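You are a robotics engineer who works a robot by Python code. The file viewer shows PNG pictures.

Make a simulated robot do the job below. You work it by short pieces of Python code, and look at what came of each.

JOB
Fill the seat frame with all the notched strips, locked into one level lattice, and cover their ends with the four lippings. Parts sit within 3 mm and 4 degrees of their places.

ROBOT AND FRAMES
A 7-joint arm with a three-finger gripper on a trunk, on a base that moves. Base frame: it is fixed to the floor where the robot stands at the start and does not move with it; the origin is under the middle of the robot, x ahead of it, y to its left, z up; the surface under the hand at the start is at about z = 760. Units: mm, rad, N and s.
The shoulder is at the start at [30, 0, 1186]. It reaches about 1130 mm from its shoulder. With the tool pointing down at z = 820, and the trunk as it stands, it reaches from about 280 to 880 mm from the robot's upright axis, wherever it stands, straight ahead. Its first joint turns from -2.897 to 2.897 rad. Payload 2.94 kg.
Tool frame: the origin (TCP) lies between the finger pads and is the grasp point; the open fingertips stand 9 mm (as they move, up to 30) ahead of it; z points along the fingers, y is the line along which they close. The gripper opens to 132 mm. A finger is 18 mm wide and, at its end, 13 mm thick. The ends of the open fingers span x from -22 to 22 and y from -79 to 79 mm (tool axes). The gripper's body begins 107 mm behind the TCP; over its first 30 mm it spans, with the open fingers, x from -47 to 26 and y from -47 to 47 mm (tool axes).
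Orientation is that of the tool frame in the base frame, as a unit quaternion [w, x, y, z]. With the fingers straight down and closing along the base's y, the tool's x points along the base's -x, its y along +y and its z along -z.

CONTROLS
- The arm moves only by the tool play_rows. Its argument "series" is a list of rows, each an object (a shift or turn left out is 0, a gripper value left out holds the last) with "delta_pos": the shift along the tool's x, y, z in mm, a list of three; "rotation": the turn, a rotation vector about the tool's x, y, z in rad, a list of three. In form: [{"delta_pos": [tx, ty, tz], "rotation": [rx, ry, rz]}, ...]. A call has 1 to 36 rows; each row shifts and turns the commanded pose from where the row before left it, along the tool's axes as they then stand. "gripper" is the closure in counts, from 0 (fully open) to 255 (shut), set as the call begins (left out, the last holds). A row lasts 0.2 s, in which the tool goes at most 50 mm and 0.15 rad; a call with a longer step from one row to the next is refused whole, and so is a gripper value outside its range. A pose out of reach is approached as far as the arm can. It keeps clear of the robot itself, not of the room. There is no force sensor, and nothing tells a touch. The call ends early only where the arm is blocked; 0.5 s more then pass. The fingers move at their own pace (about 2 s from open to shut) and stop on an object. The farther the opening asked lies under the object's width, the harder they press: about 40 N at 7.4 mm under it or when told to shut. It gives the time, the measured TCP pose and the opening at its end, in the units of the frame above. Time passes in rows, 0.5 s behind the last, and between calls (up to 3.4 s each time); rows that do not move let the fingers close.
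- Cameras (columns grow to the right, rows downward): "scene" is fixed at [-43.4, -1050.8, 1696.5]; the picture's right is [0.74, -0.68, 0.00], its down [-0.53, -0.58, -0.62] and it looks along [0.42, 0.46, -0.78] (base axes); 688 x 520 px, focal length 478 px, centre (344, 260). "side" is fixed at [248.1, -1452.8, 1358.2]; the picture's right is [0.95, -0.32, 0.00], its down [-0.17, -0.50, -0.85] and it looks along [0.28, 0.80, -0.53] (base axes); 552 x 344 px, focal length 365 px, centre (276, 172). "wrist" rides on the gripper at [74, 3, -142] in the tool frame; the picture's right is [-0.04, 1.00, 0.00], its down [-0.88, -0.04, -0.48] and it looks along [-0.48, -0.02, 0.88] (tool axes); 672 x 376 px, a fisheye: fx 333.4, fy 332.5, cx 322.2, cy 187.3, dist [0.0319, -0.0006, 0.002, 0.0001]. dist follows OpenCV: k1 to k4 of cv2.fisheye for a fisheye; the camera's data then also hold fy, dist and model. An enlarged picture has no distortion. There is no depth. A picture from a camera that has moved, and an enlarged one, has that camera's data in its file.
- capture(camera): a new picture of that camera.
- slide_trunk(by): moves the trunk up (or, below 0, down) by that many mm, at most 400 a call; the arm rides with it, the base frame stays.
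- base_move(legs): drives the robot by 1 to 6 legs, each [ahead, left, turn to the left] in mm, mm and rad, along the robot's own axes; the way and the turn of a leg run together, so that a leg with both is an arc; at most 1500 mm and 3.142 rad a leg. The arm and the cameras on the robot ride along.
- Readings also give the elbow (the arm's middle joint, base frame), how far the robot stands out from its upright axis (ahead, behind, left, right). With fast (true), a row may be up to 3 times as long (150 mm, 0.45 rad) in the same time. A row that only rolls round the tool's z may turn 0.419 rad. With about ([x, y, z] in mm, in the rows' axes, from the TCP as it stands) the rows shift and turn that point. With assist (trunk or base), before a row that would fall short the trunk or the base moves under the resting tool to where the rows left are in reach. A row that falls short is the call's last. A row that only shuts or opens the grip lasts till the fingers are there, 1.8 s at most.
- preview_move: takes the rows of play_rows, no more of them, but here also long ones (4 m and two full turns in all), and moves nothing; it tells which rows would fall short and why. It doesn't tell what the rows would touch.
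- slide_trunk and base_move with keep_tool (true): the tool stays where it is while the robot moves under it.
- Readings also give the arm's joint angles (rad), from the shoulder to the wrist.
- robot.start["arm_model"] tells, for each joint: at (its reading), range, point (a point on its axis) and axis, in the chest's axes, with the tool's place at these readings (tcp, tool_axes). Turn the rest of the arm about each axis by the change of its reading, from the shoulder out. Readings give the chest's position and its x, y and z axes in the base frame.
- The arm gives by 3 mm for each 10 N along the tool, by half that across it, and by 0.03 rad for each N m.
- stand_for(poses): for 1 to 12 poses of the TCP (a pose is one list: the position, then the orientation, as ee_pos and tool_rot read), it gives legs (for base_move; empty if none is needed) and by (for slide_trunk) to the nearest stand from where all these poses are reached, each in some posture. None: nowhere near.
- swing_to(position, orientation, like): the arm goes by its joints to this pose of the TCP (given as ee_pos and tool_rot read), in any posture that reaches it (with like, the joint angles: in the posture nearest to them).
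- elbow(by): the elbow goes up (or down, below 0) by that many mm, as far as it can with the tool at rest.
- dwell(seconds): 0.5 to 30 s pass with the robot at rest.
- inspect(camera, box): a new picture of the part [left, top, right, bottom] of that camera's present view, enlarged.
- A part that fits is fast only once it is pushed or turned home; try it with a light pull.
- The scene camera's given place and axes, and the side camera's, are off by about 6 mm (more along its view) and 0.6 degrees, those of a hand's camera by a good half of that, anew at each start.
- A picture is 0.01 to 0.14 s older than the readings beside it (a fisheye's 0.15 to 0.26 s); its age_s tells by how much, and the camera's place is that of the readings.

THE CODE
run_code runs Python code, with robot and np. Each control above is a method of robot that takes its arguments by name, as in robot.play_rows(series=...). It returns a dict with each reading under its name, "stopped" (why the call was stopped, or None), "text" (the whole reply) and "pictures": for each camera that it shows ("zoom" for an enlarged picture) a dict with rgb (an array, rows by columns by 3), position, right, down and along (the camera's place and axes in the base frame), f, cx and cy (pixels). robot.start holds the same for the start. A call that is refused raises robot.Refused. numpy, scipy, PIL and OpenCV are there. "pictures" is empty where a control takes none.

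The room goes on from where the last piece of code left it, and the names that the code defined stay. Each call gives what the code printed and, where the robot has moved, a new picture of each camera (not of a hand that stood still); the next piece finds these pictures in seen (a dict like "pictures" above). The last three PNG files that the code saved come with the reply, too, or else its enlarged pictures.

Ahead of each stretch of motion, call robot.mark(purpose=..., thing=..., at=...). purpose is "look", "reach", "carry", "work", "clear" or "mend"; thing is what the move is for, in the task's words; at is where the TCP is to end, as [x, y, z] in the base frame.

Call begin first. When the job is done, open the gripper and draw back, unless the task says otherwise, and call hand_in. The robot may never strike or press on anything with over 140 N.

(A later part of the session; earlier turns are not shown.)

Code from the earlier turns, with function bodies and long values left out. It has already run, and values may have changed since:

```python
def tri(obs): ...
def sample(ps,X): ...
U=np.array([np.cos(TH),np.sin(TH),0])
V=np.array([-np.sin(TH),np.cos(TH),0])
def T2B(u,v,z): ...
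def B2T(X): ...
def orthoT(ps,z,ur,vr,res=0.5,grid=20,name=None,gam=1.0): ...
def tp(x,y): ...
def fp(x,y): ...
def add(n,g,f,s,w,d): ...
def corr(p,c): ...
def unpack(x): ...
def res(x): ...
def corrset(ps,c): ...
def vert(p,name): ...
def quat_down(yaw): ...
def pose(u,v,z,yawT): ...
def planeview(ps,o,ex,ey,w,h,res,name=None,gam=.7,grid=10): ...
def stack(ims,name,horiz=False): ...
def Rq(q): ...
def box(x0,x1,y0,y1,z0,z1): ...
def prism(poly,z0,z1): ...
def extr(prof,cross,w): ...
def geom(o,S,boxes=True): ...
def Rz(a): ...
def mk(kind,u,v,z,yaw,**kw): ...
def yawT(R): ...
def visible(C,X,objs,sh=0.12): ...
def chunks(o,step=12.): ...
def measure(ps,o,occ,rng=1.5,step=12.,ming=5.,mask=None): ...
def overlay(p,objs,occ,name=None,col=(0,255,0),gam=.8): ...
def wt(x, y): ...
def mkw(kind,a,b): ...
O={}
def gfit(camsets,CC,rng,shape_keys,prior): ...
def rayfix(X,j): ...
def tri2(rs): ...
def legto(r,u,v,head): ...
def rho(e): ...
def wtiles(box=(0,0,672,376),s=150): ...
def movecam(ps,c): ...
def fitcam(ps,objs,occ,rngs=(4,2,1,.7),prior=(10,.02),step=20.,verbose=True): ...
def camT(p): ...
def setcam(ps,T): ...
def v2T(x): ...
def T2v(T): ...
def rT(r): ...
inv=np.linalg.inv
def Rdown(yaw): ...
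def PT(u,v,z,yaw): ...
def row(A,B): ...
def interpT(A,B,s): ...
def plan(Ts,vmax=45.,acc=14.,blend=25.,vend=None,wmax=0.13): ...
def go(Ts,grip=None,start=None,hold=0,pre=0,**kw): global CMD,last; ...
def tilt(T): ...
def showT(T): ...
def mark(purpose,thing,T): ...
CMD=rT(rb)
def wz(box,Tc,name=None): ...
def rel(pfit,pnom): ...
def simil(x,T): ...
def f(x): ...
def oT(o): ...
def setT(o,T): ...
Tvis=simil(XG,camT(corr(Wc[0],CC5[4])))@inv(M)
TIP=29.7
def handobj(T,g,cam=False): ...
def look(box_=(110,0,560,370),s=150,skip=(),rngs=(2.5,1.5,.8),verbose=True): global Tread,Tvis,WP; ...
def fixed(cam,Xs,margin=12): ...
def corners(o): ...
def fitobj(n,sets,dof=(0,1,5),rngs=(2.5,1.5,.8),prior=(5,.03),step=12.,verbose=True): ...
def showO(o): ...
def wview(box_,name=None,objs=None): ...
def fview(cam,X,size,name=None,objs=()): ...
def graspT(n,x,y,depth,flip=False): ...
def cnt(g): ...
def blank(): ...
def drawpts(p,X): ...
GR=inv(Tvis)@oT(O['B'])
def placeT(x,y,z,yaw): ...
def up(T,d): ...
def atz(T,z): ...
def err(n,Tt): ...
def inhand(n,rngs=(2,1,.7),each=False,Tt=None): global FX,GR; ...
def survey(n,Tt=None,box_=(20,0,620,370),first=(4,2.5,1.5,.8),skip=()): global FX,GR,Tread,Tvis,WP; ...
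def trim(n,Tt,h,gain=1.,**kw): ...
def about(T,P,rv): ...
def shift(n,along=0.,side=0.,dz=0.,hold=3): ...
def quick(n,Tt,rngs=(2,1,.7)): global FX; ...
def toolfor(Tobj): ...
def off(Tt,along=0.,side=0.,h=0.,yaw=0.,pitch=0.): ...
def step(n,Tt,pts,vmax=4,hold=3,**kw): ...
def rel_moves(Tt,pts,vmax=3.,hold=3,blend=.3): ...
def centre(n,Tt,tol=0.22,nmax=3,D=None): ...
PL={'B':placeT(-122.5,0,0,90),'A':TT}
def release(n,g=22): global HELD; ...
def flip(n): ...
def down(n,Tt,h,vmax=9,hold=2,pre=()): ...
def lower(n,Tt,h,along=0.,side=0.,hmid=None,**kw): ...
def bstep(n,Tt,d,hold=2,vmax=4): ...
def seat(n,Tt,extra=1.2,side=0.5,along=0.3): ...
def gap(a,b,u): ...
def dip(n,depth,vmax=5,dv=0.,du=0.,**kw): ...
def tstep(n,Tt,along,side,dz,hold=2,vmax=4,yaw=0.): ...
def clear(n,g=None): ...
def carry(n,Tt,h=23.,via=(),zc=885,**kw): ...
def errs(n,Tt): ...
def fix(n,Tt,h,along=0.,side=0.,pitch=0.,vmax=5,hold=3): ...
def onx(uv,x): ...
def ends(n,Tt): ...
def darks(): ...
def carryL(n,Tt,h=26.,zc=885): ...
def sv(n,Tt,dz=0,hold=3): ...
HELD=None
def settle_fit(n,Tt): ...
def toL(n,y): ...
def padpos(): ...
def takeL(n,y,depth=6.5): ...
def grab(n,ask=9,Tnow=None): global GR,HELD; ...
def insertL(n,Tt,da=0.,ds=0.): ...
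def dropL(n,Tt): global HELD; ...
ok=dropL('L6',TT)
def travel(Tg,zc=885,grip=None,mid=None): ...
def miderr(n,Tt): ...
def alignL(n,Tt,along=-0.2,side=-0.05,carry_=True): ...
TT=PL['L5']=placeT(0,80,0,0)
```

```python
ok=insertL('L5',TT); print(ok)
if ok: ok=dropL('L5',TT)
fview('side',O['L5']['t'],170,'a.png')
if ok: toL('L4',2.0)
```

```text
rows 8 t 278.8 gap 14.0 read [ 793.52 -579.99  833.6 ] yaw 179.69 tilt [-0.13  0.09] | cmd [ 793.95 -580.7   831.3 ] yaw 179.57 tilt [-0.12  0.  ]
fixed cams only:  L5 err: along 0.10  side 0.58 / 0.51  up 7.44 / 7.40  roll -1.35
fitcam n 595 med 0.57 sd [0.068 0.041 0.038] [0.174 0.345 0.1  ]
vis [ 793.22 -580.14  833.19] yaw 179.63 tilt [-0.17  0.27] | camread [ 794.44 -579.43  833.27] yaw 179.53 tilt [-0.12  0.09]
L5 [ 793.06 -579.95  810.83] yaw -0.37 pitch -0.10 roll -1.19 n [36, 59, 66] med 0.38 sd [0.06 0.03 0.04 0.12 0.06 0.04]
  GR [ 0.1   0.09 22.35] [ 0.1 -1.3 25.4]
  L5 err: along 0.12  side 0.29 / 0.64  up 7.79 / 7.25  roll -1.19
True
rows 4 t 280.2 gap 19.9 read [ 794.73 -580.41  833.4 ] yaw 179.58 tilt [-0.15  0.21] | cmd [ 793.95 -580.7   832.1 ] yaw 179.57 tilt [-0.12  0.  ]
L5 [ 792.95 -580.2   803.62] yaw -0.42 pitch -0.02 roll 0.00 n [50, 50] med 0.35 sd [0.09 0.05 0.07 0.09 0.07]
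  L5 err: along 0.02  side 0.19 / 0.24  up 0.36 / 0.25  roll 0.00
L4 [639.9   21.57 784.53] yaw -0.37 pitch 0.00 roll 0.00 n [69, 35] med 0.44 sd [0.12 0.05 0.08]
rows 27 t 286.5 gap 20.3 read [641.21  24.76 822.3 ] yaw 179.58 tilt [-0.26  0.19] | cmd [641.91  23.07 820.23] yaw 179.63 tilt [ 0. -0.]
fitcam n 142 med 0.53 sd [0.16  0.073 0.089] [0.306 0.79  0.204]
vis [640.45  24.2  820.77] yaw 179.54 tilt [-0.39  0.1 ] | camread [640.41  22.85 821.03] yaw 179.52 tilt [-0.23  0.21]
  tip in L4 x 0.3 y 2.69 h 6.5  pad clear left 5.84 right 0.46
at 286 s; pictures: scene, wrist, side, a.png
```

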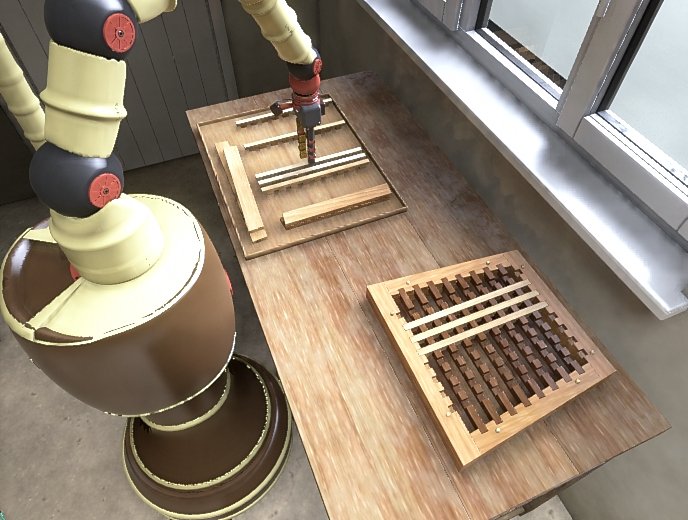

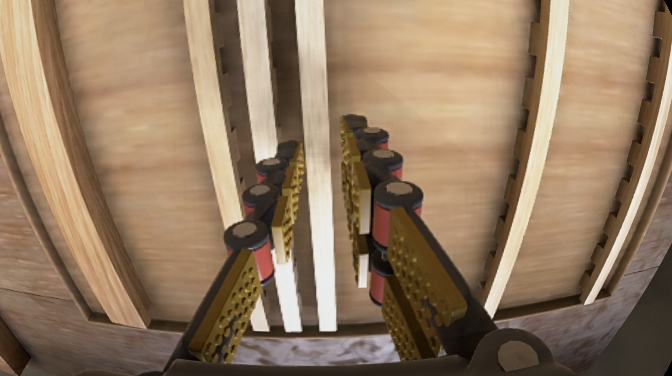

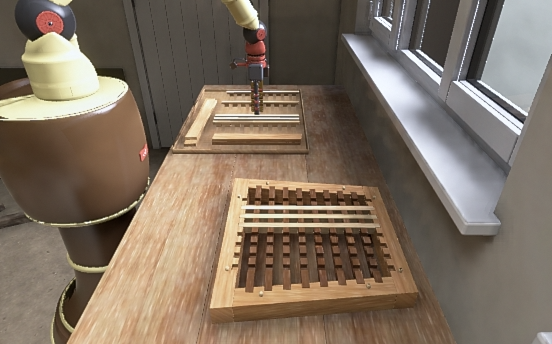

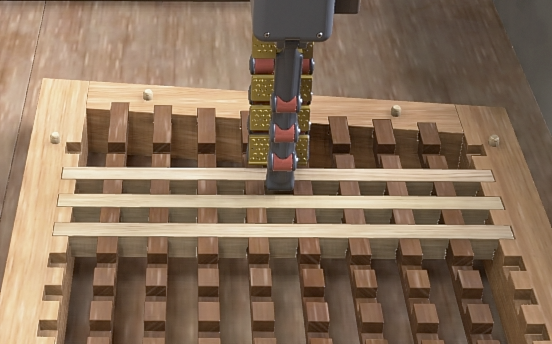

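```python
last=robot.dwell(seconds=0.5); look(); clear('L4'); blank()
```

```text
fitcam n 143 med 0.47 sd [0.162 0.073 0.09 ] [0.307 0.802 0.2  ]
vis [640.84  24.49 821.56] yaw 179.53 tilt [-0.38  0.11] | camread [640.43  23.03 821.13] yaw 179.53 tilt [-0.23  0.19]
  tip in L4 x 0.7 y 2.98 h 7.3  pad clear left 6.13 right 0.17
at 287 s; pictures: scene, wrist, side, z.png
```

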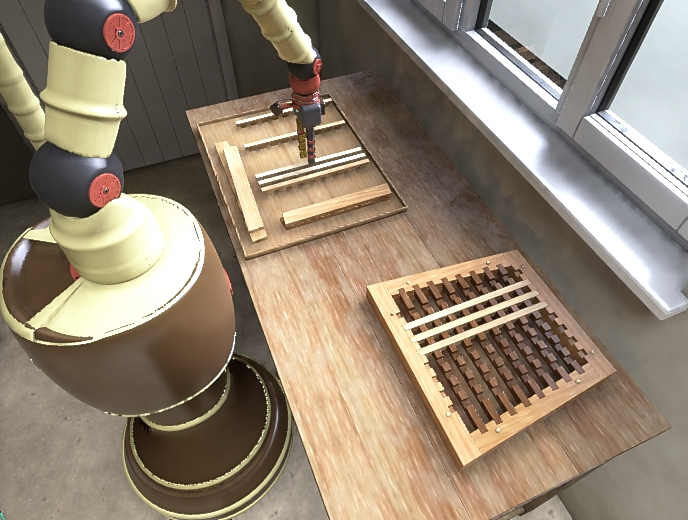

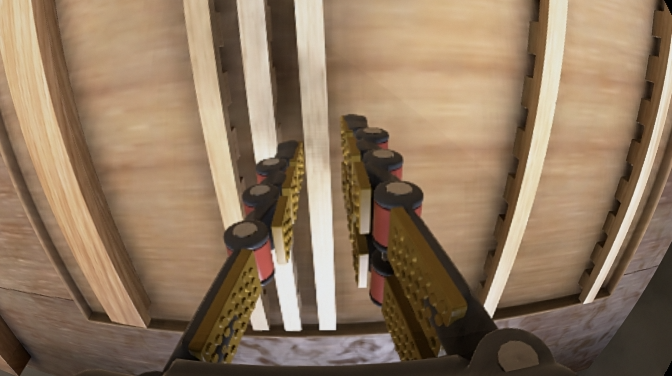

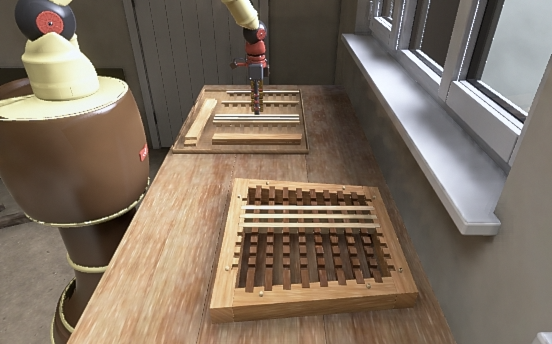

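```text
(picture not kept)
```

```python
def rest():
    global last
    last=robot.dwell(seconds=0.5)
def travel(Tg,zc=885,grip=None,mid=None):
    A=atz(CMD,max(zc-10,CMD[2,3]+30)); B=atz(Tg,max(zc,Tg[2,3]+30))
    go([A]+([mid] if mid is not None else [])+[B,Tg],blend=40,hold=2,grip=grip,acc=11); rest()
def alignL(n,Tt,along=-0.1,side=0.,carry_=True):
    if carry_:
        Th=up(toolfor(Tt),24.5); Th[:3,3]+=1.7*U-0.6*V
        go([atz(CMD,870),atz(Th,885),Th],blend=35,hold=2,acc=11); rest(); survey(n,Tt)
    for i in range(5):
        a,s_,z,yw,pt=miderr(n,Tt); da=along-a; ds=side-s_
        print('   mid: along %.2f side %.2f yaw %.2f pitch %.2f'%(a,s_,yw,pt))
        if abs(da)<0.6 and abs(ds)<0.55 and abs(yw)<0.27: return True
        if i==4: return False
        g=0.75
        rel_moves(Tt,[(da*g if abs(da)>.4 else 0,ds*g if abs(ds)>.4 else 0,max(-2.5,min(0,22.3-z)),-yw if abs(yw)>=.27 else 0,-pt if abs(pt)>.45 else 0)],vmax=3,hold=4); sv(n,Tt)
TT=PL['L4']=placeT(0,112,0,0)
if takeL('L4',1.7) and alignL('L4',TT): print('inserted',insertL('L4',TT))
fview('side',O['L4']['t'],170,'a.png');
```

```text
tip in L4 x 0.7 y 2.98 h 7.3  pad clear left 6.13 right 0.17
rows 7 t 288.4 gap 20.3 read [640.95  21.91 807.6 ] yaw 179.58 tilt [-0.26  0.19] | cmd [641.91  22.05 806.4 ] yaw 179.63 tilt [ 0. -0.]
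fitcam n 107 med 0.51 sd [0.167 0.078 0.1  ] [0.352 0.909 0.263]
vis [641.03  22.2  807.56] yaw 179.55 tilt [-0.47  0.06] | camread [640.67  21.92 807.51] yaw 179.61 tilt [-0.26  0.04]
  tip in L4 x 0.9 y 0.67 h -6.7  pad clear left 3.82 right 2.48
pads [217. 387.] [218. 387.]
rows 3 t 290.0 gap 14.0 read [643.18  21.   807.1 ] yaw 179.58 tilt [-0.36  0.06] | cmd [641.91  22.05 806.4 ] yaw 179.63 tilt [ 0. -0.]
rows 22 t 295.2 gap 14.0 read [ 795.24 -546.81  853.  ] yaw 179.58 tilt [-0.47  0.04] | cmd [ 795.99 -549.02  850.85] yaw 179.57 tilt [-0.47  0.  ]
fixed cams only:  L4 err: along 0.69  side 0.11 / 0.57  up 25.63 / 24.41  roll 0.01
fitcam n 624 med 0.60 sd [0.067 0.039 0.046] [0.182 0.293 0.11 ]
vis [ 795.21 -548.03  851.42] yaw 179.67 tilt [-0.51  0.2 ] | camread [ 794.66 -547.98  850.85] yaw 179.55 tilt [-0.54  0.05]
L4 [ 793.92 -547.99  828.26] yaw -0.27 pitch -0.29 roll -0.04 n [34, 78, 94] med 0.49 sd [0.05 0.02 0.04 0.1  0.06 0.04]
  GR [ 1.08 -0.04 23.17] [ 1.1 -3.9  4.1]
  L4 err: along 0.75  side -0.02 / 0.88  up 25.76 / 24.13  roll -0.04
   mid: along 0.75 side 0.42 yaw 0.16 pitch -0.29
rows 6 t 296.9 gap 14.0 read [ 795.08 -550.26  849.4 ] yaw 179.58 tilt [-0.49  0.15] | cmd [ 795.35 -549.33  848.35] yaw 179.57 tilt [-0.47  0.  ]
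fixed cams only:  L4 err: along -0.44  side -1.43 / -1.01  up 23.17 / 21.98  roll 0.01
fitcam n 626 med 0.62 sd [0.064 0.038 0.045] [0.178 0.28  0.114]
vis [ 794.12 -549.61  848.92] yaw 179.67 tilt [-0.53  0.19] | camread [ 794.59 -550.31  849.  ] yaw 179.54 tilt [-0.49  0.12]
L4 [ 792.77 -549.57  825.84] yaw -0.27 pitch -0.28 roll -0.01 n [33, 77, 93] med 0.49 sd [0.05 0.03 0.04 0.1  0.06 0.04]
  GR [ 1.14 -0.04 23.09] [ 1.  -4.3  3.4]
  L4 err: along -0.39  side -1.59 / -0.73  up 23.32 / 21.73  roll -0.01
   mid: along -0.39 side -1.16 yaw 0.15 pitch -0.28
rows 6 t 298.2 gap 14.0 read [ 796.72 -547.98  849.7 ] yaw 179.58 tilt [-0.49  0.15] | cmd [ 795.35 -548.46  848.12] yaw 179.57 tilt [-0.47  0.  ]
fixed cams only:  L4 err: along 0.85  side 0.15 / 0.56  up 23.99 / 22.78  roll 0.07
fitcam n 623 med 0.61 sd [0.066 0.038 0.046] [0.182 0.293 0.112]
vis [ 795.32 -548.08  849.83] yaw 179.67 tilt [-0.52  0.2 ] | camread [ 796.64 -548.91  849.47] yaw 179.56 tilt [-0.52  0.07]
L4 [ 794.07 -548.02  826.68] yaw -0.28 pitch -0.29 roll 0.07 n [33, 76, 92] med 0.47 sd [0.05 0.03 0.04 0.1  0.06 0.04]
  GR [ 1.04 -0.03 23.16] [ 1.  -4.1  2.1]
  L4 err: along 0.91  side -0.03 / 0.82  up 24.16 / 22.56  roll 0.07
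   mid: along 0.91 side 0.41 yaw 0.15 pitch -0.29
rows 6 t 299.5 gap 14.0 read [ 794.8  -548.55  849.4 ] yaw 179.58 tilt [-0.49  0.15] | cmd [ 794.6  -548.76  847.06] yaw 179.57 tilt [-0.47  0.  ]
fixed cams only:  L4 err: along 0.10  side -0.46 / -0.03  up 22.73 / 21.50  roll 0.04
fitcam n 629 med 0.65 sd [0.065 0.038 0.046] [0.181 0.284 0.113]
vis [ 794.69 -548.63  848.48] yaw 179.66 tilt [-0.52  0.18] | camread [ 795.13 -549.43  848.83] yaw 179.59 tilt [-0.47  0.04]
L4 [ 793.32 -548.59  825.37] yaw -0.28 pitch -0.29 roll -0.01 n [33, 77, 91] med 0.49 sd [0.05 0.03 0.04 0.1  0.06 0.04]
  GR [ 1.16 -0.04 23.12] [ 1.  -4.2  3.3]
  L4 err: along 0.16  side -0.59 / 0.23  up 22.86 / 21.25  roll -0.01
   mid: along 0.16 side -0.18 yaw 0.15 pitch -0.29
rows 9 t 301.4 gap 14.0 read [ 793.83 -547.31  833.4 ] yaw 179.58 tilt [-0.36  0.06] | cmd [ 794.6  -548.76  831.59] yaw 179.57 tilt [-0.47  0.  ]
fixed cams only:  L4 err: along -0.41  side 0.31 / 0.27  up 7.40 / 6.86  roll 0.41
fitcam n 606 med 0.48 sd [0.063 0.034 0.041] [0.173 0.306 0.104]
vis [ 794.16 -548.07  833.37] yaw 179.54 tilt [-0.5  0.1] | camread [ 794.   -549.21  832.35] yaw 179.50 tilt [-0.46 -0.04]
L4 [ 792.8  -548.08  810.39] yaw -0.40 pitch -0.14 roll 0.80 n [40, 61, 68] med 0.34 sd [0.06 0.02 0.04 0.11 0.06 0.04]
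  GR [ 1.16 -0.05 22.99] [  1.1  -6.3 -12.2]
  L4 err: along -0.37  side 0.25 / 0.42  up 7.46 / 6.69  roll 0.80
inserted True
at 301 s; pictures: scene, wrist, side, a.png
```

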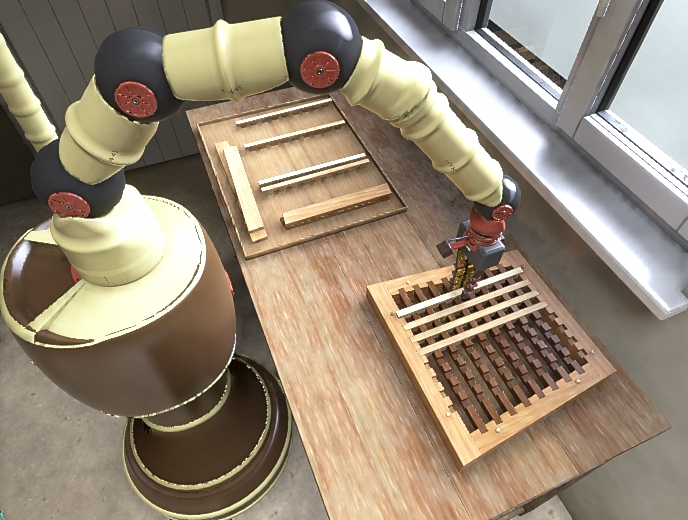

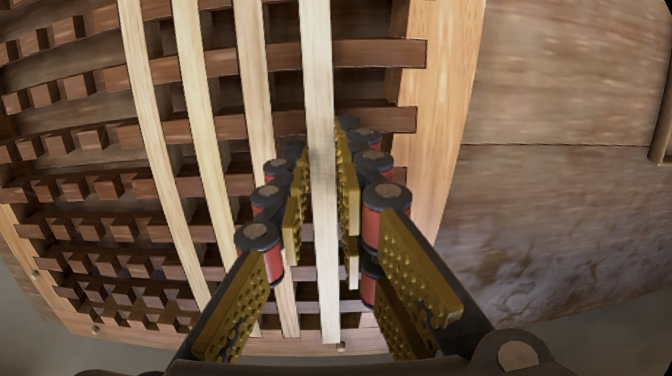

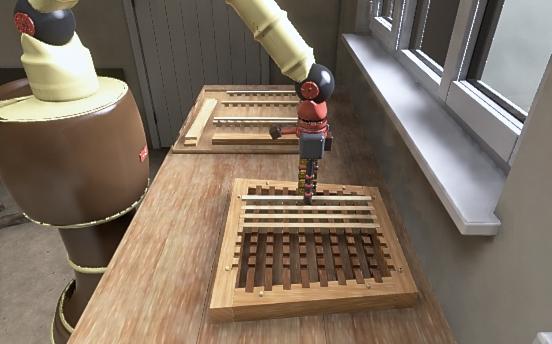

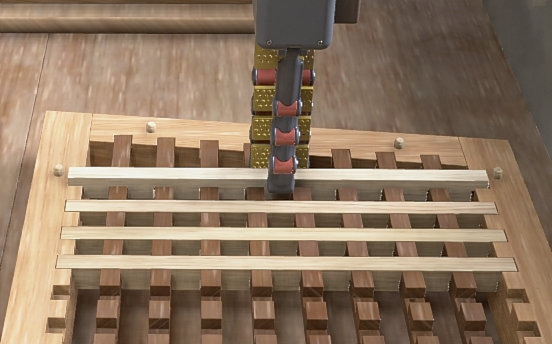

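```python
def grab(n,ask=9,Tnow=None):
    global GR,HELD
    Tn=(Tvis if Tnow is None else Tnow).copy(); Tn[:3,:3]=Tread[:3,:3]
    if O[n]['R'][:,0]@Tn[:3,0]>0: flip(n)
    go([],grip=cnt(ask),hold=3)
    GR=inv(Tn)@oT(O[n]); GR[1,3]=0.; x=GR[:3,0].copy(); x[1]=0; x/=np.linalg.norm(x); GR[:3,0]=x; GR[:3,1]=[0,1,0]; GR[:3,2]=np.cross(x,[0,1,0]); HELD=n
    return last['finger_gap']
def alignL(n,Tt,along=-0.1,side=0.,carry_=True):
    if carry_:
        Th=up(toolfor(Tt),24.); Th[:3,3]+=1.2*U-0.7*V
        go([atz(CMD,870),atz(Th,885),Th],blend=35,hold=2,acc=11); rest(); survey(n,Tt)
    for i in range(5):
        a,s_,z,yw,pt=miderr(n,Tt); da=along-a; ds=side-s_
        print('   mid: along %.2f side %.2f yaw %.2f pitch %.2f'%(a,s_,yw,pt))
        if abs(da)<0.8 and abs(ds)<0.6 and abs(yw)<0.27: return True
        if i==4: return False
        g=0.75
        rel_moves(Tt,[(da*g if abs(da)>.4 else 0,ds*g if abs(ds)>.4 else 0,max(-2.5,min(0,22.3-z)),-yw if abs(yw)>=.27 else 0,-pt if abs(pt)>.45 else 0)],vmax=3,hold=4); sv(n,Tt)
def doL(n,col,y):
    global TT
    toL(n,y); TT=PL[n]=placeT(0,col,0,0)
    ok=takeL(n,y) and alignL(n,TT) and insertL(n,TT); print('inserted',ok); return ok
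ok=dropL('L4',TT)
if ok: ok=doL('L3',-16,1.9)
fview('side',O['fr']['t'],170,'a.png');
```

```text
rows 4 t 302.8 gap 20.4 read [ 794.68 -547.32  834.1 ] yaw 179.58 tilt [-0.49  0.15] | cmd [ 794.6  -548.76  832.39] yaw 179.57 tilt [-0.47  0.  ]
L4 [ 792.7  -548.31  803.56] yaw -0.46 pitch -0.02 roll -0.00 n [53, 49] med 0.44 sd [0.09 0.06 0.07 0.1  0.08]
  L4 err: along -0.46  side 0.20 / -0.01  up 0.30 / 0.19  roll -0.00
L3 [639.73  -7.42 784.53] yaw -0.38 pitch 0.00 roll 0.00 n [70, 33] med 0.39 sd [0.12 0.04 0.07]
rows 22 t 308.0 gap 20.4 read [642.82  -5.54 821.2 ] yaw 179.58 tilt [-0.21 -0.15] | cmd [641.74  -6.02 820.23] yaw 179.62 tilt [-0. -0.]
fitcam n 98 med 0.49 sd [0.174 0.094 0.116] [0.381 0.812 0.293]
vis [641.45  -5.99 821.54] yaw 179.56 tilt [-0.32 -0.05] | camread [641.31  -6.68 821.37] yaw 179.51 tilt [-0.13 -0.07]
  tip in L3 x 1.5 y 1.41 h 7.3  pad clear left 4.61 right 1.79
  tip in L3 x 1.5 y 1.41 h 7.3  pad clear left 4.61 right 1.79
rows 7 t 310.0 gap 20.4 read [642.83  -5.86 808.6 ] yaw 179.58 tilt [-0.09 -0.13] | cmd [641.74  -5.63 806.42] yaw 179.62 tilt [-0. -0.]
fitcam n 97 med 0.44 sd [0.185 0.092 0.135] [0.402 0.88  0.277]
vis [642.65  -5.82 808.29] yaw 179.55 tilt [-0.32 -0.06] | camread [642.98  -6.71 808.48] yaw 179.50 tilt [-0.28 -0.03]
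  tip in L3 x 2.7 y 1.59 h -5.9  pad clear left 4.79 right 1.61
pads [218. 387.] [218. 387.]
rows 3 t 311.8 gap 14.1 read [641.99  -5.3  807.9 ] yaw 179.58 tilt [-0.21 -0.15] | cmd [641.74  -5.63 806.42] yaw 179.62 tilt [-0. -0.]
rows 25 t 317.6 gap 14.1 read [ 798.01 -675.36  852.9 ] yaw 179.58 tilt [-0.21 -0.15] | cmd [ 796.32 -677.13  851.08] yaw 179.57 tilt [-0.28  0.  ]
fixed cams only:  L3 err: along 1.25  side 1.36 / 1.38  up 26.07 / 25.90  roll -0.37
fitcam n 598 med 0.42 sd [0.047 0.049 0.026] [0.185 0.236 0.081]
vis [ 796.91 -674.98  851.42] yaw 179.55 tilt [-0.31 -0.03] | camread [ 796.9  -675.7   851.46] yaw 179.46 tilt [-0.3 -0.1]
L3 [ 793.5  -674.98  829.22] yaw -0.37 pitch -0.10 roll -0.45 n [35, 61, 83] med 0.59 sd [0.05 0.02 0.04 0.1  0.06 0.03]
  GR [ 3.29 -0.01 22.22] [ 1.4 -3.7  7.2]
  L3 err: along 1.27  side 1.28 / 1.59  up 26.18 / 25.62  roll -0.45
   mid: along 1.27 side 1.36 yaw 0.05 pitch -0.10
rows 6 t 319.4 gap 14.1 read [ 795.32 -676.73  849.5 ] yaw 179.58 tilt [-0.21 -0.15] | cmd [ 795.28 -678.14  848.58] yaw 179.57 tilt [-0.28  0.  ]
fixed cams only:  L3 err: along 0.07  side -0.67 / -0.60  up 23.93 / 23.64  roll -0.84
fitcam n 603 med 0.40 sd [0.044 0.048 0.026] [0.182 0.224 0.081]
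vis [ 795.69 -676.94  849.51] yaw 179.55 tilt [-0.31 -0.05] | camread [ 794.95 -677.67  850.84] yaw 179.48 tilt [-0.32 -0.07]
L3 [ 792.33 -676.95  827.01] yaw -0.37 pitch -0.09 roll -0.90 n [35, 63, 84] med 0.51 sd [0.05 0.02 0.04 0.1  0.06 0.04]
  GR [ 3.24 -0.02 22.52] [ 1.3 -3.7 14.8]
  L3 err: along 0.13  side -0.70 / -0.39  up 23.96 / 23.43  roll -0.90
   mid: along 0.13 side -0.70 yaw 0.05 pitch -0.09
rows 6 t 320.7 gap 14.1 read [ 794.74 -676.3   848.1 ] yaw 179.58 tilt [-0.21 -0.15] | cmd [ 795.28 -677.62  847.18] yaw 179.57 tilt [-0.28  0.  ]
fixed cams only:  L3 err: along -0.61  side -0.84 / -0.76  up 22.70 / 22.31  roll -0.74
fitcam n 594 med 0.40 sd [0.044 0.048 0.026] [0.183 0.224 0.08 ]
vis [ 794.99 -677.13  848.27] yaw 179.55 tilt [-0.3  -0.05] | camread [ 795.16 -678.26  848.07] yaw 179.53 tilt [-0.21 -0.03]
L3 [ 791.63 -677.14  825.76] yaw -0.38 pitch -0.10 roll -0.75 n [35, 63, 84] med 0.49 sd [0.05 0.02 0.04 0.09 0.06 0.04]
  GR [ 3.24 -0.01 22.53] [ 1.3 -3.5 12.2]
  L3 err: along -0.57  side -0.88 / -0.59  up 22.73 / 22.16  roll -0.75
   mid: along -0.57 side -0.86 yaw 0.05 pitch -0.10
rows 5 t 321.8 gap 14.1 read [ 796.27 -677.03  848.7 ] yaw 179.58 tilt [-0.21 -0.15] | cmd [ 795.64 -676.98  847.03] yaw 179.57 tilt [-0.28  0.  ]
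fixed cams only:  L3 err: along -0.02  side -0.45 / -0.41  up 22.43 / 22.10  roll -0.77
fitcam n 602 med 0.41 sd [0.044 0.048 0.026] [0.181 0.223 0.08 ]
vis [ 795.59 -676.73  848.01] yaw 179.55 tilt [-0.3  -0.05] | camread [ 794.54 -676.34  847.33] yaw 179.52 tilt [-0.41 -0.13]
L3 [ 792.24 -676.74  825.49] yaw -0.37 pitch -0.10 roll -0.78 n [35, 63, 84] med 0.47 sd [0.05 0.02 0.04 0.1  0.06 0.04]
  GR [ 3.24 -0.02 22.53] [ 1.3 -3.6 12.8]
  L3 err: along 0.03  side -0.48 / -0.19  up 22.45 / 21.89  roll -0.78
   mid: along 0.03 side -0.47 yaw 0.05 pitch -0.10
rows 8 t 323.5 gap 14.1 read [ 795.76 -676.79  833.9 ] yaw 179.58 tilt [-0.21 -0.15] | cmd [ 795.64 -676.98  832.03] yaw 179.57 tilt [-0.28  0.  ]
fixed cams only:  L3 err: along -0.32  side 0.40 / 0.24  up 8.73 / 8.62  roll -0.61
fitcam n 594 med 0.47 sd [0.044 0.047 0.027] [0.189 0.241 0.083]
vis [ 795.21 -675.86  834.31] yaw 179.53 tilt [-0.33 -0.08] | camread [ 795.32 -676.76  834.57] yaw 179.54 tilt [-0.3  -0.21]
L3 [ 791.97 -675.94  811.81] yaw -0.40 pitch -0.08 roll -0.55 n [38, 51, 74] med 0.45 sd [0.06 0.02 0.04 0.12 0.06 0.04]
  GR [ 3.11 -0.07 22.52] [ 1.1 -4.2  8.2]
  L3 err: along -0.24  side 0.40 / 0.53  up 8.73 / 8.25  roll -0.55
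inserted False
at 324 s; pictures: scene, wrist, side, a.png
```

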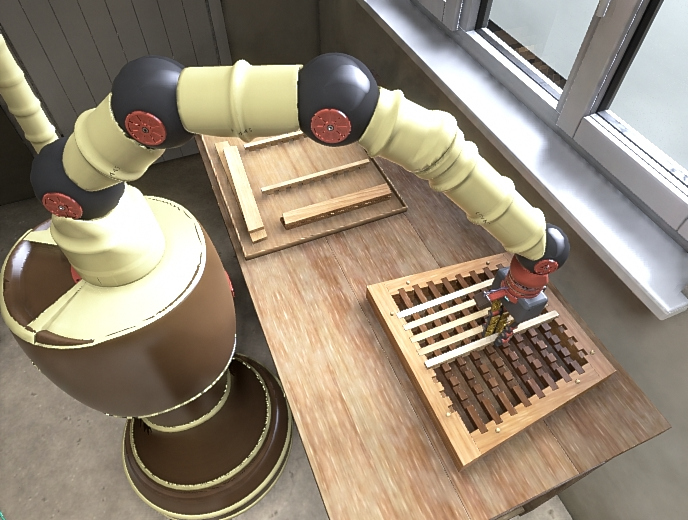

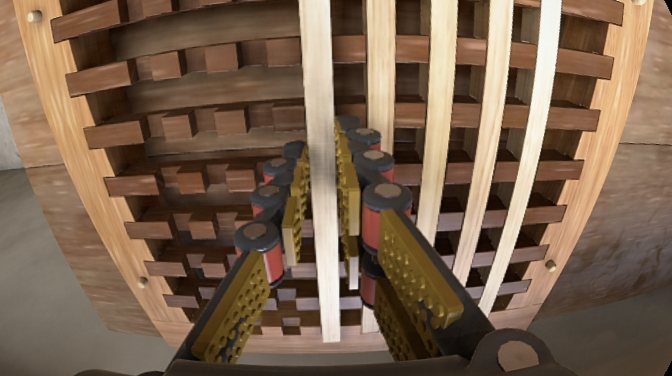

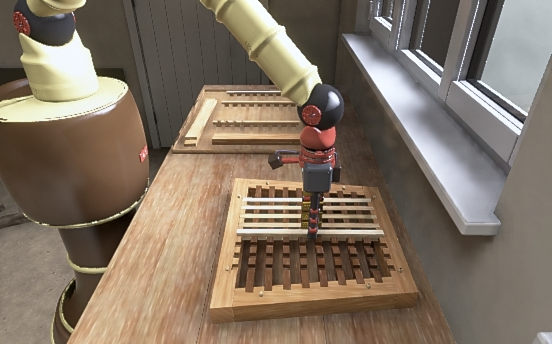

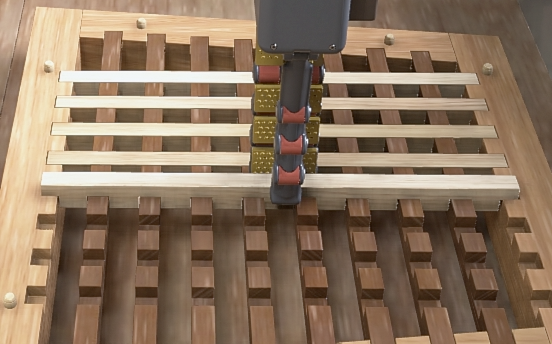

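```python
def insertL(n,Tt,da=0.,ds=0.):
    z=errs(n,Tt)[2]; h=TIP-0.7-GR[2,3]
    rel_moves(Tt,[(da,ds,-1,0),(da,ds,h-z,0)],vmax=4,hold=3,blend=.5); sv(n,Tt); a,b=ends(n,Tt); return max(a[2],b[2])<8.8
rel_moves(TT,[(0,-0.2,-1.8,0)],vmax=3,hold=2); O['L3']['t'][2]-=1.5; quick('L3',TT)
ok=max(e[2] for e in ends('L3',TT))<8.4 and dropL('L3',TT)
if ok: ok=doL('L2',-48,0.)
fview('side',O['fr']['t'],170,'a.png');
```

```text
rows 4 t 324.4 gap 14.1 read [ 794.97 -676.96  833.  ] yaw 179.46 tilt [-0.36  0.06] | cmd [ 795.64 -677.18  830.23] yaw 179.57 tilt [-0.28  0.  ]
  L3 err: along -0.13  side -0.21 / 0.02  up 7.50 / 7.13  roll -0.20
rows 4 t 325.8 gap 20.3 read [ 796.1  -676.56  833.8 ] yaw 179.46 tilt [-0.24  0.08] | cmd [ 795.64 -677.18  831.03] yaw 179.57 tilt [-0.28  0.  ]
L3 [ 792.15 -676.55  803.53] yaw -0.46 pitch -0.01 roll -0.00 n [41, 62] med 0.46 sd [0.07 0.05 0.07 0.09 0.07]
  L3 err: along -0.06  side -0.06 / -0.22  up 0.24 / 0.18  roll -0.00
L2 [639.65 -35.82 784.53] yaw -0.07 pitch 0.00 roll 0.00 n [97, 92] med 0.16 sd [0.05 0.04 0.06]
rows 24 t 331.5 gap 20.2 read [643.7  -37.37 821.2 ] yaw -179.84 tilt [-0.13  0.09] | cmd [641.65 -36.32 820.23] yaw 179.93 tilt [ 0. -0.]
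fitcam n 64 med 0.24 sd [0.237 0.151 0.158] [0.741 0.987 0.381]
vis [642.35 -37.14 821.37] yaw -179.96 tilt [-0.1  -0.01] | camread [640.59 -38.57 821.02] yaw -179.96 tilt [-0.17 -0.06]
  tip in L2 x 2.6 y -1.32 h 7.1  pad clear left 1.78 right 4.42
  tip in L2 x 2.6 y -1.32 h 7.1  pad clear left 1.78 right 4.42
rows 7 t 333.4 gap 20.2 read [639.02 -35.85 809.4 ] yaw -179.84 tilt [-0.11 -0.02] | cmd [638.96 -35.26 806.59] yaw 179.93 tilt [ 0. -0.]
fitcam n 61 med 0.21 sd [0.228 0.144 0.174] [0.764 1.034 0.391]
vis [638.46 -35.98 807.74] yaw -179.95 tilt [-0.16 -0.03] | camread [638.89 -37.5  807.37] yaw -179.95 tilt [-0.13 -0.1 ]
  tip in L2 x -1.3 y -0.17 h -6.5  pad clear left 2.93 right 3.27
pads [218. 384.] [218. 385.]
rows 3 t 335.0 gap 14.1 read [639.11 -35.5  809.5 ] yaw -179.95 tilt [-0.09 -0.13] | cmd [638.96 -35.26 806.59] yaw 179.93 tilt [ 0. -0.]
rows 25 t 340.9 gap 14.1 read [ 793.7  -706.91  853.1 ] yaw 179.80 tilt [0.11 0.02] | cmd [ 791.98 -709.1   850.52] yaw 179.57 tilt [-0.13  0.  ]
fixed cams only:  L2 err: along 1.59  side 1.14 / 1.07  up 25.52 / 25.98  roll 0.74
fitcam n 608 med 0.51 sd [0.039 0.051 0.026] [0.197 0.192 0.086]
vis [ 792.13 -707.15  852.67] yaw 179.62 tilt [-0.12  0.16] | camread [ 791.9  -706.99  852.44] yaw 179.51 tilt [-0.07  0.21]
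L2 [ 793.64 -707.22  828.97] yaw -0.40 pitch 0.05 roll 0.73 n [46, 58, 85] med 0.46 sd [0.05 0.02 0.04 0.08 0.06 0.03]
  GR [-1.56 -0.12 23.7 ] [ -0.4  -3.  -10. ]
  L2 err: along 1.65  side 1.13 / 1.28  up 25.52 / 25.79  roll 0.73
   mid: along 1.65 side 1.33 yaw 0.03 pitch 0.05
rows 6 t 342.6 gap 14.1 read [ 790.7  -708.92  849.8 ] yaw 179.69 tilt [0.11 0.02] | cmd [ 790.66 -710.09  848.02] yaw 179.57 tilt [-0.13  0.  ]
fixed cams only:  L2 err: along -0.31  side -0.57 / -0.55  up 22.89 / 23.30  roll 0.75
fitcam n 616 med 0.50 sd [0.038 0.049 0.025] [0.193 0.191 0.085]
vis [ 790.21 -708.74  850.03] yaw 179.63 tilt [-0.13  0.14] | camread [ 788.81 -709.29  848.83] yaw 179.52 tilt [-0.15  0.11]
L2 [ 791.81 -708.81  826.23] yaw -0.37 pitch 0.03 roll 1.21 n [56, 57, 86] med 0.41 sd [0.05 0.02 0.04 0.07 0.06 0.03]
  GR [-1.65 -0.11 23.8 ] [  0.   -2.7 -18.7]
  L2 err: along -0.16  side -0.57 / -0.23  up 22.84 / 23.00  roll 1.21
   mid: along -0.16 side -0.19 yaw 0.06 pitch 0.03
rows 9 t 344.5 gap 14.1 read [ 792.06 -708.87  834.  ] yaw 179.69 tilt [0.06 0.36] | cmd [ 790.66 -710.09  830.31] yaw 179.57 tilt [-0.13  0.  ]
fixed cams only:  L2 err: along -0.13  side -0.29 / -0.43  up 5.75 / 6.65  roll 1.35
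fitcam n 578 med 0.52 sd [0.038 0.052 0.026] [0.22  0.209 0.093]
vis [ 790.35 -708.45  832.85] yaw 179.68 tilt [-0.13  0.3 ] | camread [ 790.63 -709.35  832.81] yaw 179.57 tilt [-0.08  0.34]
L2 [ 792.02 -708.46  809.21] yaw -0.29 pitch 0.01 roll 1.54 n [51, 34, 64] med 0.30 sd [0.07 0.02 0.04 0.07 0.06 0.03]
  GR [-1.72 -0.12 23.64] [  0.5  -2.5 -21.6]
  L2 err: along 0.05  side -0.43 / 0.33  up 5.86 / 5.92  roll 1.54
inserted True
at 345 s; pictures: scene, wrist, side, a.png
```

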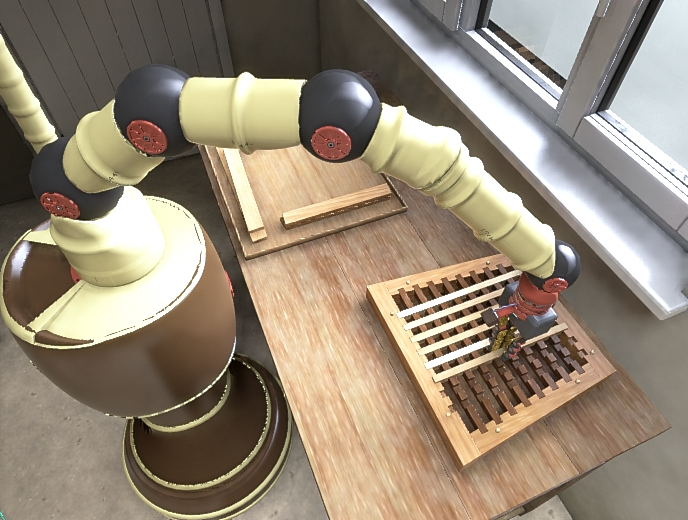

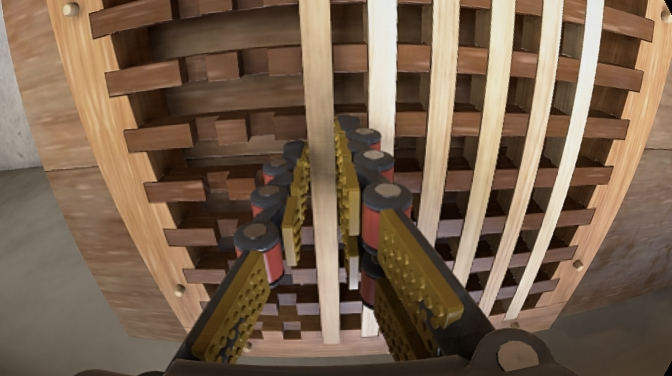

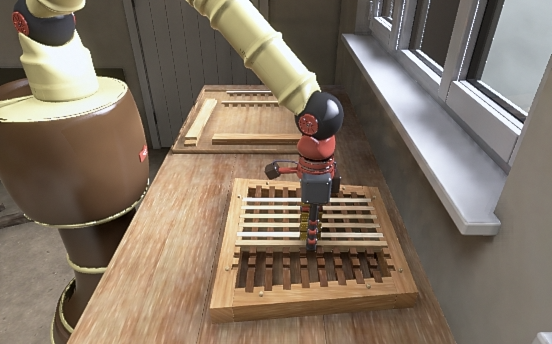

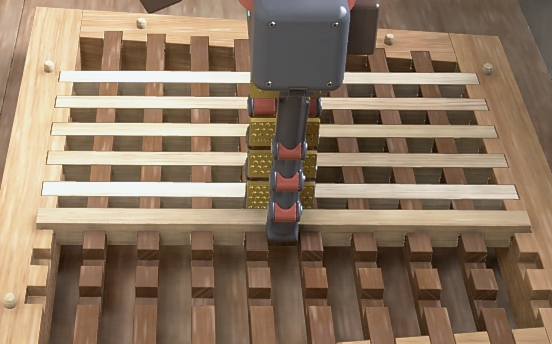

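```python
OFFS=[0.2,-1.7]
def alignL(n,Tt,along=-0.1,side=0.,carry_=True):
    if carry_:
        Th=up(toolfor(Tt),23.5); Th[:3,3]+=OFFS[0]*U+OFFS[1]*V
        go([atz(CMD,870),atz(Th,885),Th],blend=35,hold=2,acc=11); rest(); survey(n,Tt)
    for i in range(5):
        a,s_,z,yw,pt=miderr(n,Tt); da=along-a; ds=side-s_
        print('   mid: along %.2f side %.2f yaw %.2f pitch %.2f'%(a,s_,yw,pt))
        if abs(da)<0.8 and abs(ds)<0.6 and abs(yw)<0.27: return True
        if i==4: return False
        g=0.75
        rel_moves(Tt,[(da*g if abs(da)>.4 else 0,ds*g if abs(ds)>.4 else 0,max(-2.5,min(0,22.3-z)),-yw if abs(yw)>=.27 else 0,-pt if abs(pt)>.45 else 0)],vmax=3,hold=4); sv(n,Tt)
def toL(n,y):
    Tg=graspT(n,0,y,-6,True); Tc=Tg.copy(); Tc[:3,3]+=1.0*U-0.3*V
    mark('reach','notched strip (light)',graspT(n,0,y,6.5,True))
    travel(Tc); look(); return clear(n)
ok=dropL('L2',TT)
if ok: ok=doL('L7',-80,0.)
fview('side',O['fr']['t'],170,'a.png');
```

```text
rows 4 t 345.9 gap 19.9 read [ 790.92 -710.75  833.7 ] yaw 179.69 tilt [-0.09 -0.13] | cmd [ 790.66 -710.09  831.11] yaw 179.57 tilt [-0.13  0.  ]
L2 [ 791.93 -708.43  803.49] yaw -0.42 pitch -0.02 roll 0.00 n [34, 63] med 0.34 sd [0.07 0.06 0.07 0.1  0.08]
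  L2 err: along -0.04  side -0.04 / 0.00  up 0.23 / 0.12  roll 0.00
rows 29 t 352.4 gap 20.5 read [647.03 161.12 823.3 ] yaw 179.69 tilt [-0.19 -0.26] | cmd [646.73 161.81 820.22] yaw 179.50 tilt [-0. -0.]
fitcam n 57 med 0.17 sd [0.281 0.268 0.249] [1.393 1.464 0.377]
vis [645.1  161.66 822.31] yaw 179.53 tilt [-0.39 -0.11] | camread [645.59 162.16 821.96] yaw 179.77 tilt [-0.31 -0.2 ]
  tip in L7 x -0.8 y -0.51 h 8.1  pad clear left 2.74 right 3.76
  tip in L7 x -0.8 y -0.51 h 8.1  pad clear left 2.74 right 3.76
rows 7 t 354.4 gap 20.5 read [645.76 161.42 807.5 ] yaw 179.69 tilt [-0.19 -0.26] | cmd [646.73 162.21 805.63] yaw 179.50 tilt [-0. -0.]
fitcam n 54 med 0.21 sd [0.275 0.248 0.261] [1.385 1.539 0.382]
vis [645.43 161.04 808.33] yaw 179.53 tilt [-0.42 -0.14] | camread [646.89 161.23 807.41] yaw 179.70 tilt [-0.35 -0.27]
  tip in L7 x -0.5 y -1.14 h -5.9  pad clear left 2.11 right 4.39
pads [218. 384.] [218. 383.]
rows 3 t 355.8 gap 14.0 read [645.67 161.07 807.4 ] yaw 179.69 tilt [-0.13  0.09] | cmd [646.73 162.21 805.63] yaw 179.50 tilt [-0. -0.]
rows 30 t 362.5 gap 14.0 read [ 791.69 -743.79  852.2 ] yaw 179.69 tilt [-0.6   0.13] | cmd [ 791.64 -742.1   850.63] yaw 179.57 tilt [-0.35  0.  ]
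fixed cams only:  L7 err: along 0.11  side -3.48 / -2.81  up 26.02 / 23.63  roll 0.77
fitcam n 604 med 0.61 sd [0.039 0.055 0.03 ] [0.227 0.182 0.099]
vis [ 792.14 -743.4   851.56] yaw 179.71 tilt [-0.71  0.2 ] | camread [ 791.07 -743.83  852.16] yaw 179.75 tilt [-0.6   0.17]
L7 [ 791.88 -743.42  828.01] yaw -0.23 pitch -0.49 roll 1.22 n [56, 48, 78] med 0.39 sd [0.05 0.02 0.04 0.06 0.06 0.03]
  GR [-0.03 -0.11 23.55] [  1.1  -3.8 -17.9]
  L7 err: along 0.16  side -3.56 / -2.47  up 26.07 / 23.31  roll 1.22
   mid: along 0.16 side -2.81 yaw 0.19 pitch -0.49
rows 7 t 364.5 gap 14.0 read [ 792.53 -741.37  850.2 ] yaw 179.58 tilt [-0.23 -0.04] | cmd [ 791.46 -740.    848.23] yaw 179.57 tilt [ 0.14 -0.  ]
fixed cams only:  L7 err: along -0.25  side -1.60 / -0.91  up 23.14 / 22.92  roll 0.67
fitcam n 605 med 0.60 sd [0.038 0.054 0.029] [0.222 0.183 0.101]
vis [ 791.65 -741.46  849.82] yaw 179.70 tilt [-0.31  0.05] | camread [ 792.4  -741.82  849.54] yaw 179.68 tilt [-0.23  0.02]
L7 [ 791.54 -741.53  826.21] yaw -0.23 pitch -0.11 roll 1.11 n [56, 48, 78] med 0.44 sd [0.05 0.02 0.04 0.06 0.06 0.03]
  GR [-0.02 -0.1  23.61] [  1.1  -3.6 -18.5]
  L7 err: along -0.18  side -1.67 / -0.58  up 23.21 / 22.59  roll 1.11
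   mid: along -0.18 side -0.94 yaw 0.19 pitch -0.11
rows 6 t 365.8 gap 14.0 read [ 791.81 -739.93  848.7 ] yaw 179.58 tilt [-0.23 -0.04] | cmd [ 791.46 -739.3   847.64] yaw 179.57 tilt [ 0.14 -0.  ]
fixed cams only:  L7 err: along -0.13  side 0.07 / 0.66  up 21.81 / 21.69  roll 0.66
fitcam n 598 med 0.62 sd [0.038 0.054 0.029] [0.226 0.185 0.101]
vis [ 791.77 -739.9   848.45] yaw 179.71 tilt [-0.32  0.06] | camread [ 792.73 -739.5   849.29] yaw 179.65 tilt [-0.27  0.01]
L7 [ 791.65 -739.95  824.98] yaw -0.25 pitch -0.10 roll 1.05 n [56, 48, 77] med 0.40 sd [0.05 0.02 0.04 0.06 0.06 0.03]
  GR [-0.01 -0.08 23.47] [  0.7  -4.  -17.3]
  L7 err: along -0.09  side -0.05 / 0.95  up 21.94 / 21.39  roll 1.05
   mid: along -0.09 side 0.63 yaw 0.18 pitch -0.10
rows 5 t 366.9 gap 14.0 read [ 791.81 -739.93  848.7 ] yaw 179.58 tilt [-0.23 -0.04] | cmd [ 791.46 -739.77  847.64] yaw 179.57 tilt [ 0.14 -0.  ]
fixed cams only:  L7 err: along -0.15  side 0.08 / 0.67  up 21.79 / 21.65  roll 0.64
fitcam n 597 med 0.61 sd [0.038 0.055 0.029] [0.227 0.186 0.101]
vis [ 791.75 -739.89  848.42] yaw 179.71 tilt [-0.33  0.06] | camread [ 792.72 -739.5   849.29] yaw 179.64 tilt [-0.27  0.02]
L7 [ 791.63 -739.95  824.95] yaw -0.25 pitch -0.10 roll 1.05 n [56, 48, 77] med 0.41 sd [0.05 0.02 0.04 0.06 0.06 0.03]
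  GR [-0.01 -0.08 23.47] [  0.8  -3.9 -17.2]
  L7 err: along -0.11  side -0.05 / 0.96  up 21.92 / 21.35  roll 1.05
   mid: along -0.11 side 0.64 yaw 0.18 pitch -0.10
rows 5 t 368.0 gap 14.0 read [ 792.38 -741.85  849.5 ] yaw 179.58 tilt [-0.23 -0.04] | cmd [ 791.45 -740.25  847.64] yaw 179.57 tilt [ 0.14 -0.  ]
fixed cams only:  L7 err: along -0.48  side -0.73 / -0.19  up 22.34 / 22.23  roll 0.72
fitcam n 608 med 0.60 sd [0.038 0.053 0.029] [0.22  0.182 0.099]
vis [ 791.36 -740.73  849.01] yaw 179.71 tilt [-0.31  0.06] | camread [ 790.7  -741.07  848.8 ] yaw 179.67 tilt [-0.35 -0.07]
L7 [ 791.29 -740.77  825.5 ] yaw -0.25 pitch -0.10 roll 1.11 n [53, 47, 78] med 0.38 sd [0.05 0.02 0.04 0.06 0.06 0.03]
  GR [-0.05 -0.07 23.5 ] [  0.8  -3.7 -18.4]
  L7 err: along -0.44  side -0.86 / 0.13  up 22.47 / 21.90  roll 1.11
   mid: along -0.44 side -0.17 yaw 0.18 pitch -0.10
rows 9 t 369.9 gap 14.0 read [ 793.54 -740.91  833.7 ] yaw 179.69 tilt [-0.58  0.02] | cmd [ 791.45 -740.25  830.95] yaw 179.57 tilt [ 0.14 -0.  ]
fixed cams only:  L7 err: along 0.67  side -0.55 / -0.34  up 9.80 / 3.37  roll 0.97
fitcam n 570 med 0.61 sd [0.04  0.054 0.029] [0.24  0.203 0.115]
vis [ 792.46 -740.58  833.06] yaw 179.71 tilt [-0.61  0.13] | camread [ 792.97 -742.2   832.85] yaw 179.63 tilt [-0.53  0.08]
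L7 [ 792.46 -740.62  809.66] yaw -0.26 pitch -1.28 roll 1.26 n [50, 38, 66] med 0.32 sd [0.07 0.02 0.04 0.08 0.06 0.03]
  GR [-0.25 -0.1  23.4 ] [  0.7  11.7 -19.9]
  L7 err: along 0.73  side -0.69 / 0.27  up 9.94 / 2.76  roll 1.26
inserted False
at 370 s; pictures: scene, wrist, side, a.png
```

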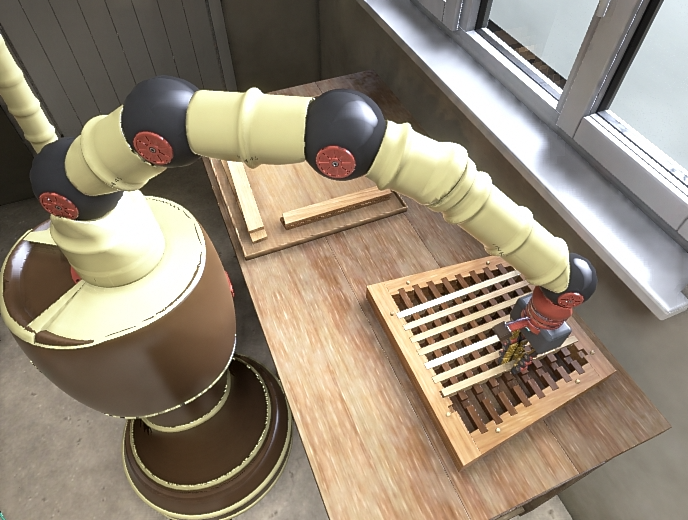

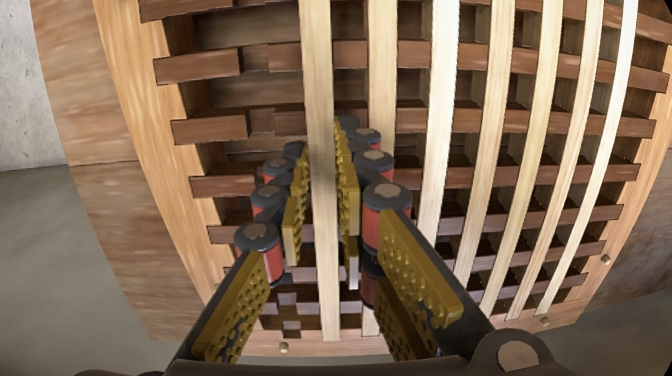

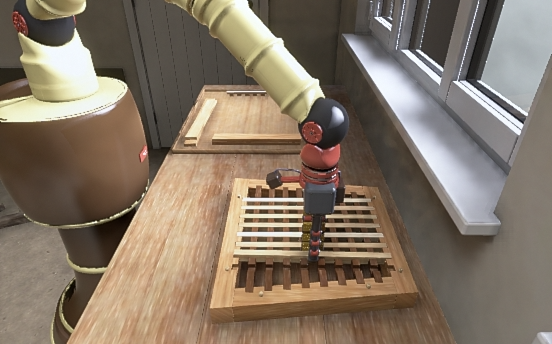

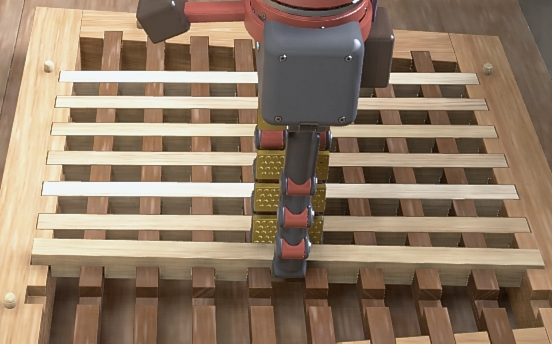

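```python
mark('mend','notched strip (light)',CMD)
rel_moves(TT,[(-0.6,1.0,0,0,0.3)],vmax=1.2,hold=3); sv('L7',TT); fview('scene',TT[:3,3]-150*U,60,'a.png');
```

```text
rows 6 t 371.2 gap 14.0 read [ 791.24 -741.3   833.5 ] yaw 179.69 tilt [0.34 0.06] | cmd [ 790.75 -739.24  830.94] yaw 179.57 tilt [ 0.44 -0.  ]
fixed cams only:  L7 err: along 0.04  side -0.28 / -0.31  up 7.69 / 5.29  roll 1.07
fitcam n 569 med 0.71 sd [0.042 0.054 0.029] [0.238 0.207 0.12 ]
vis [ 791.48 -740.45  832.99] yaw 179.67 tilt [0.16 0.14] | camread [ 791.03 -741.06  832.64] yaw 179.63 tilt [0.17 0.09]
L7 [ 791.85 -740.48  809.58] yaw -0.31 pitch -0.56 roll 1.34 n [50, 39, 66] med 0.31 sd [0.06 0.02 0.04 0.08 0.06 0.03]
  GR [-0.3  -0.1  23.42] [  0.3  12.6 -20.9]
  L7 err: along 0.12  side -0.42 / 0.26  up 7.83 / 4.70  roll 1.34
at 371 s; pictures: scene, wrist, side, a.png
```

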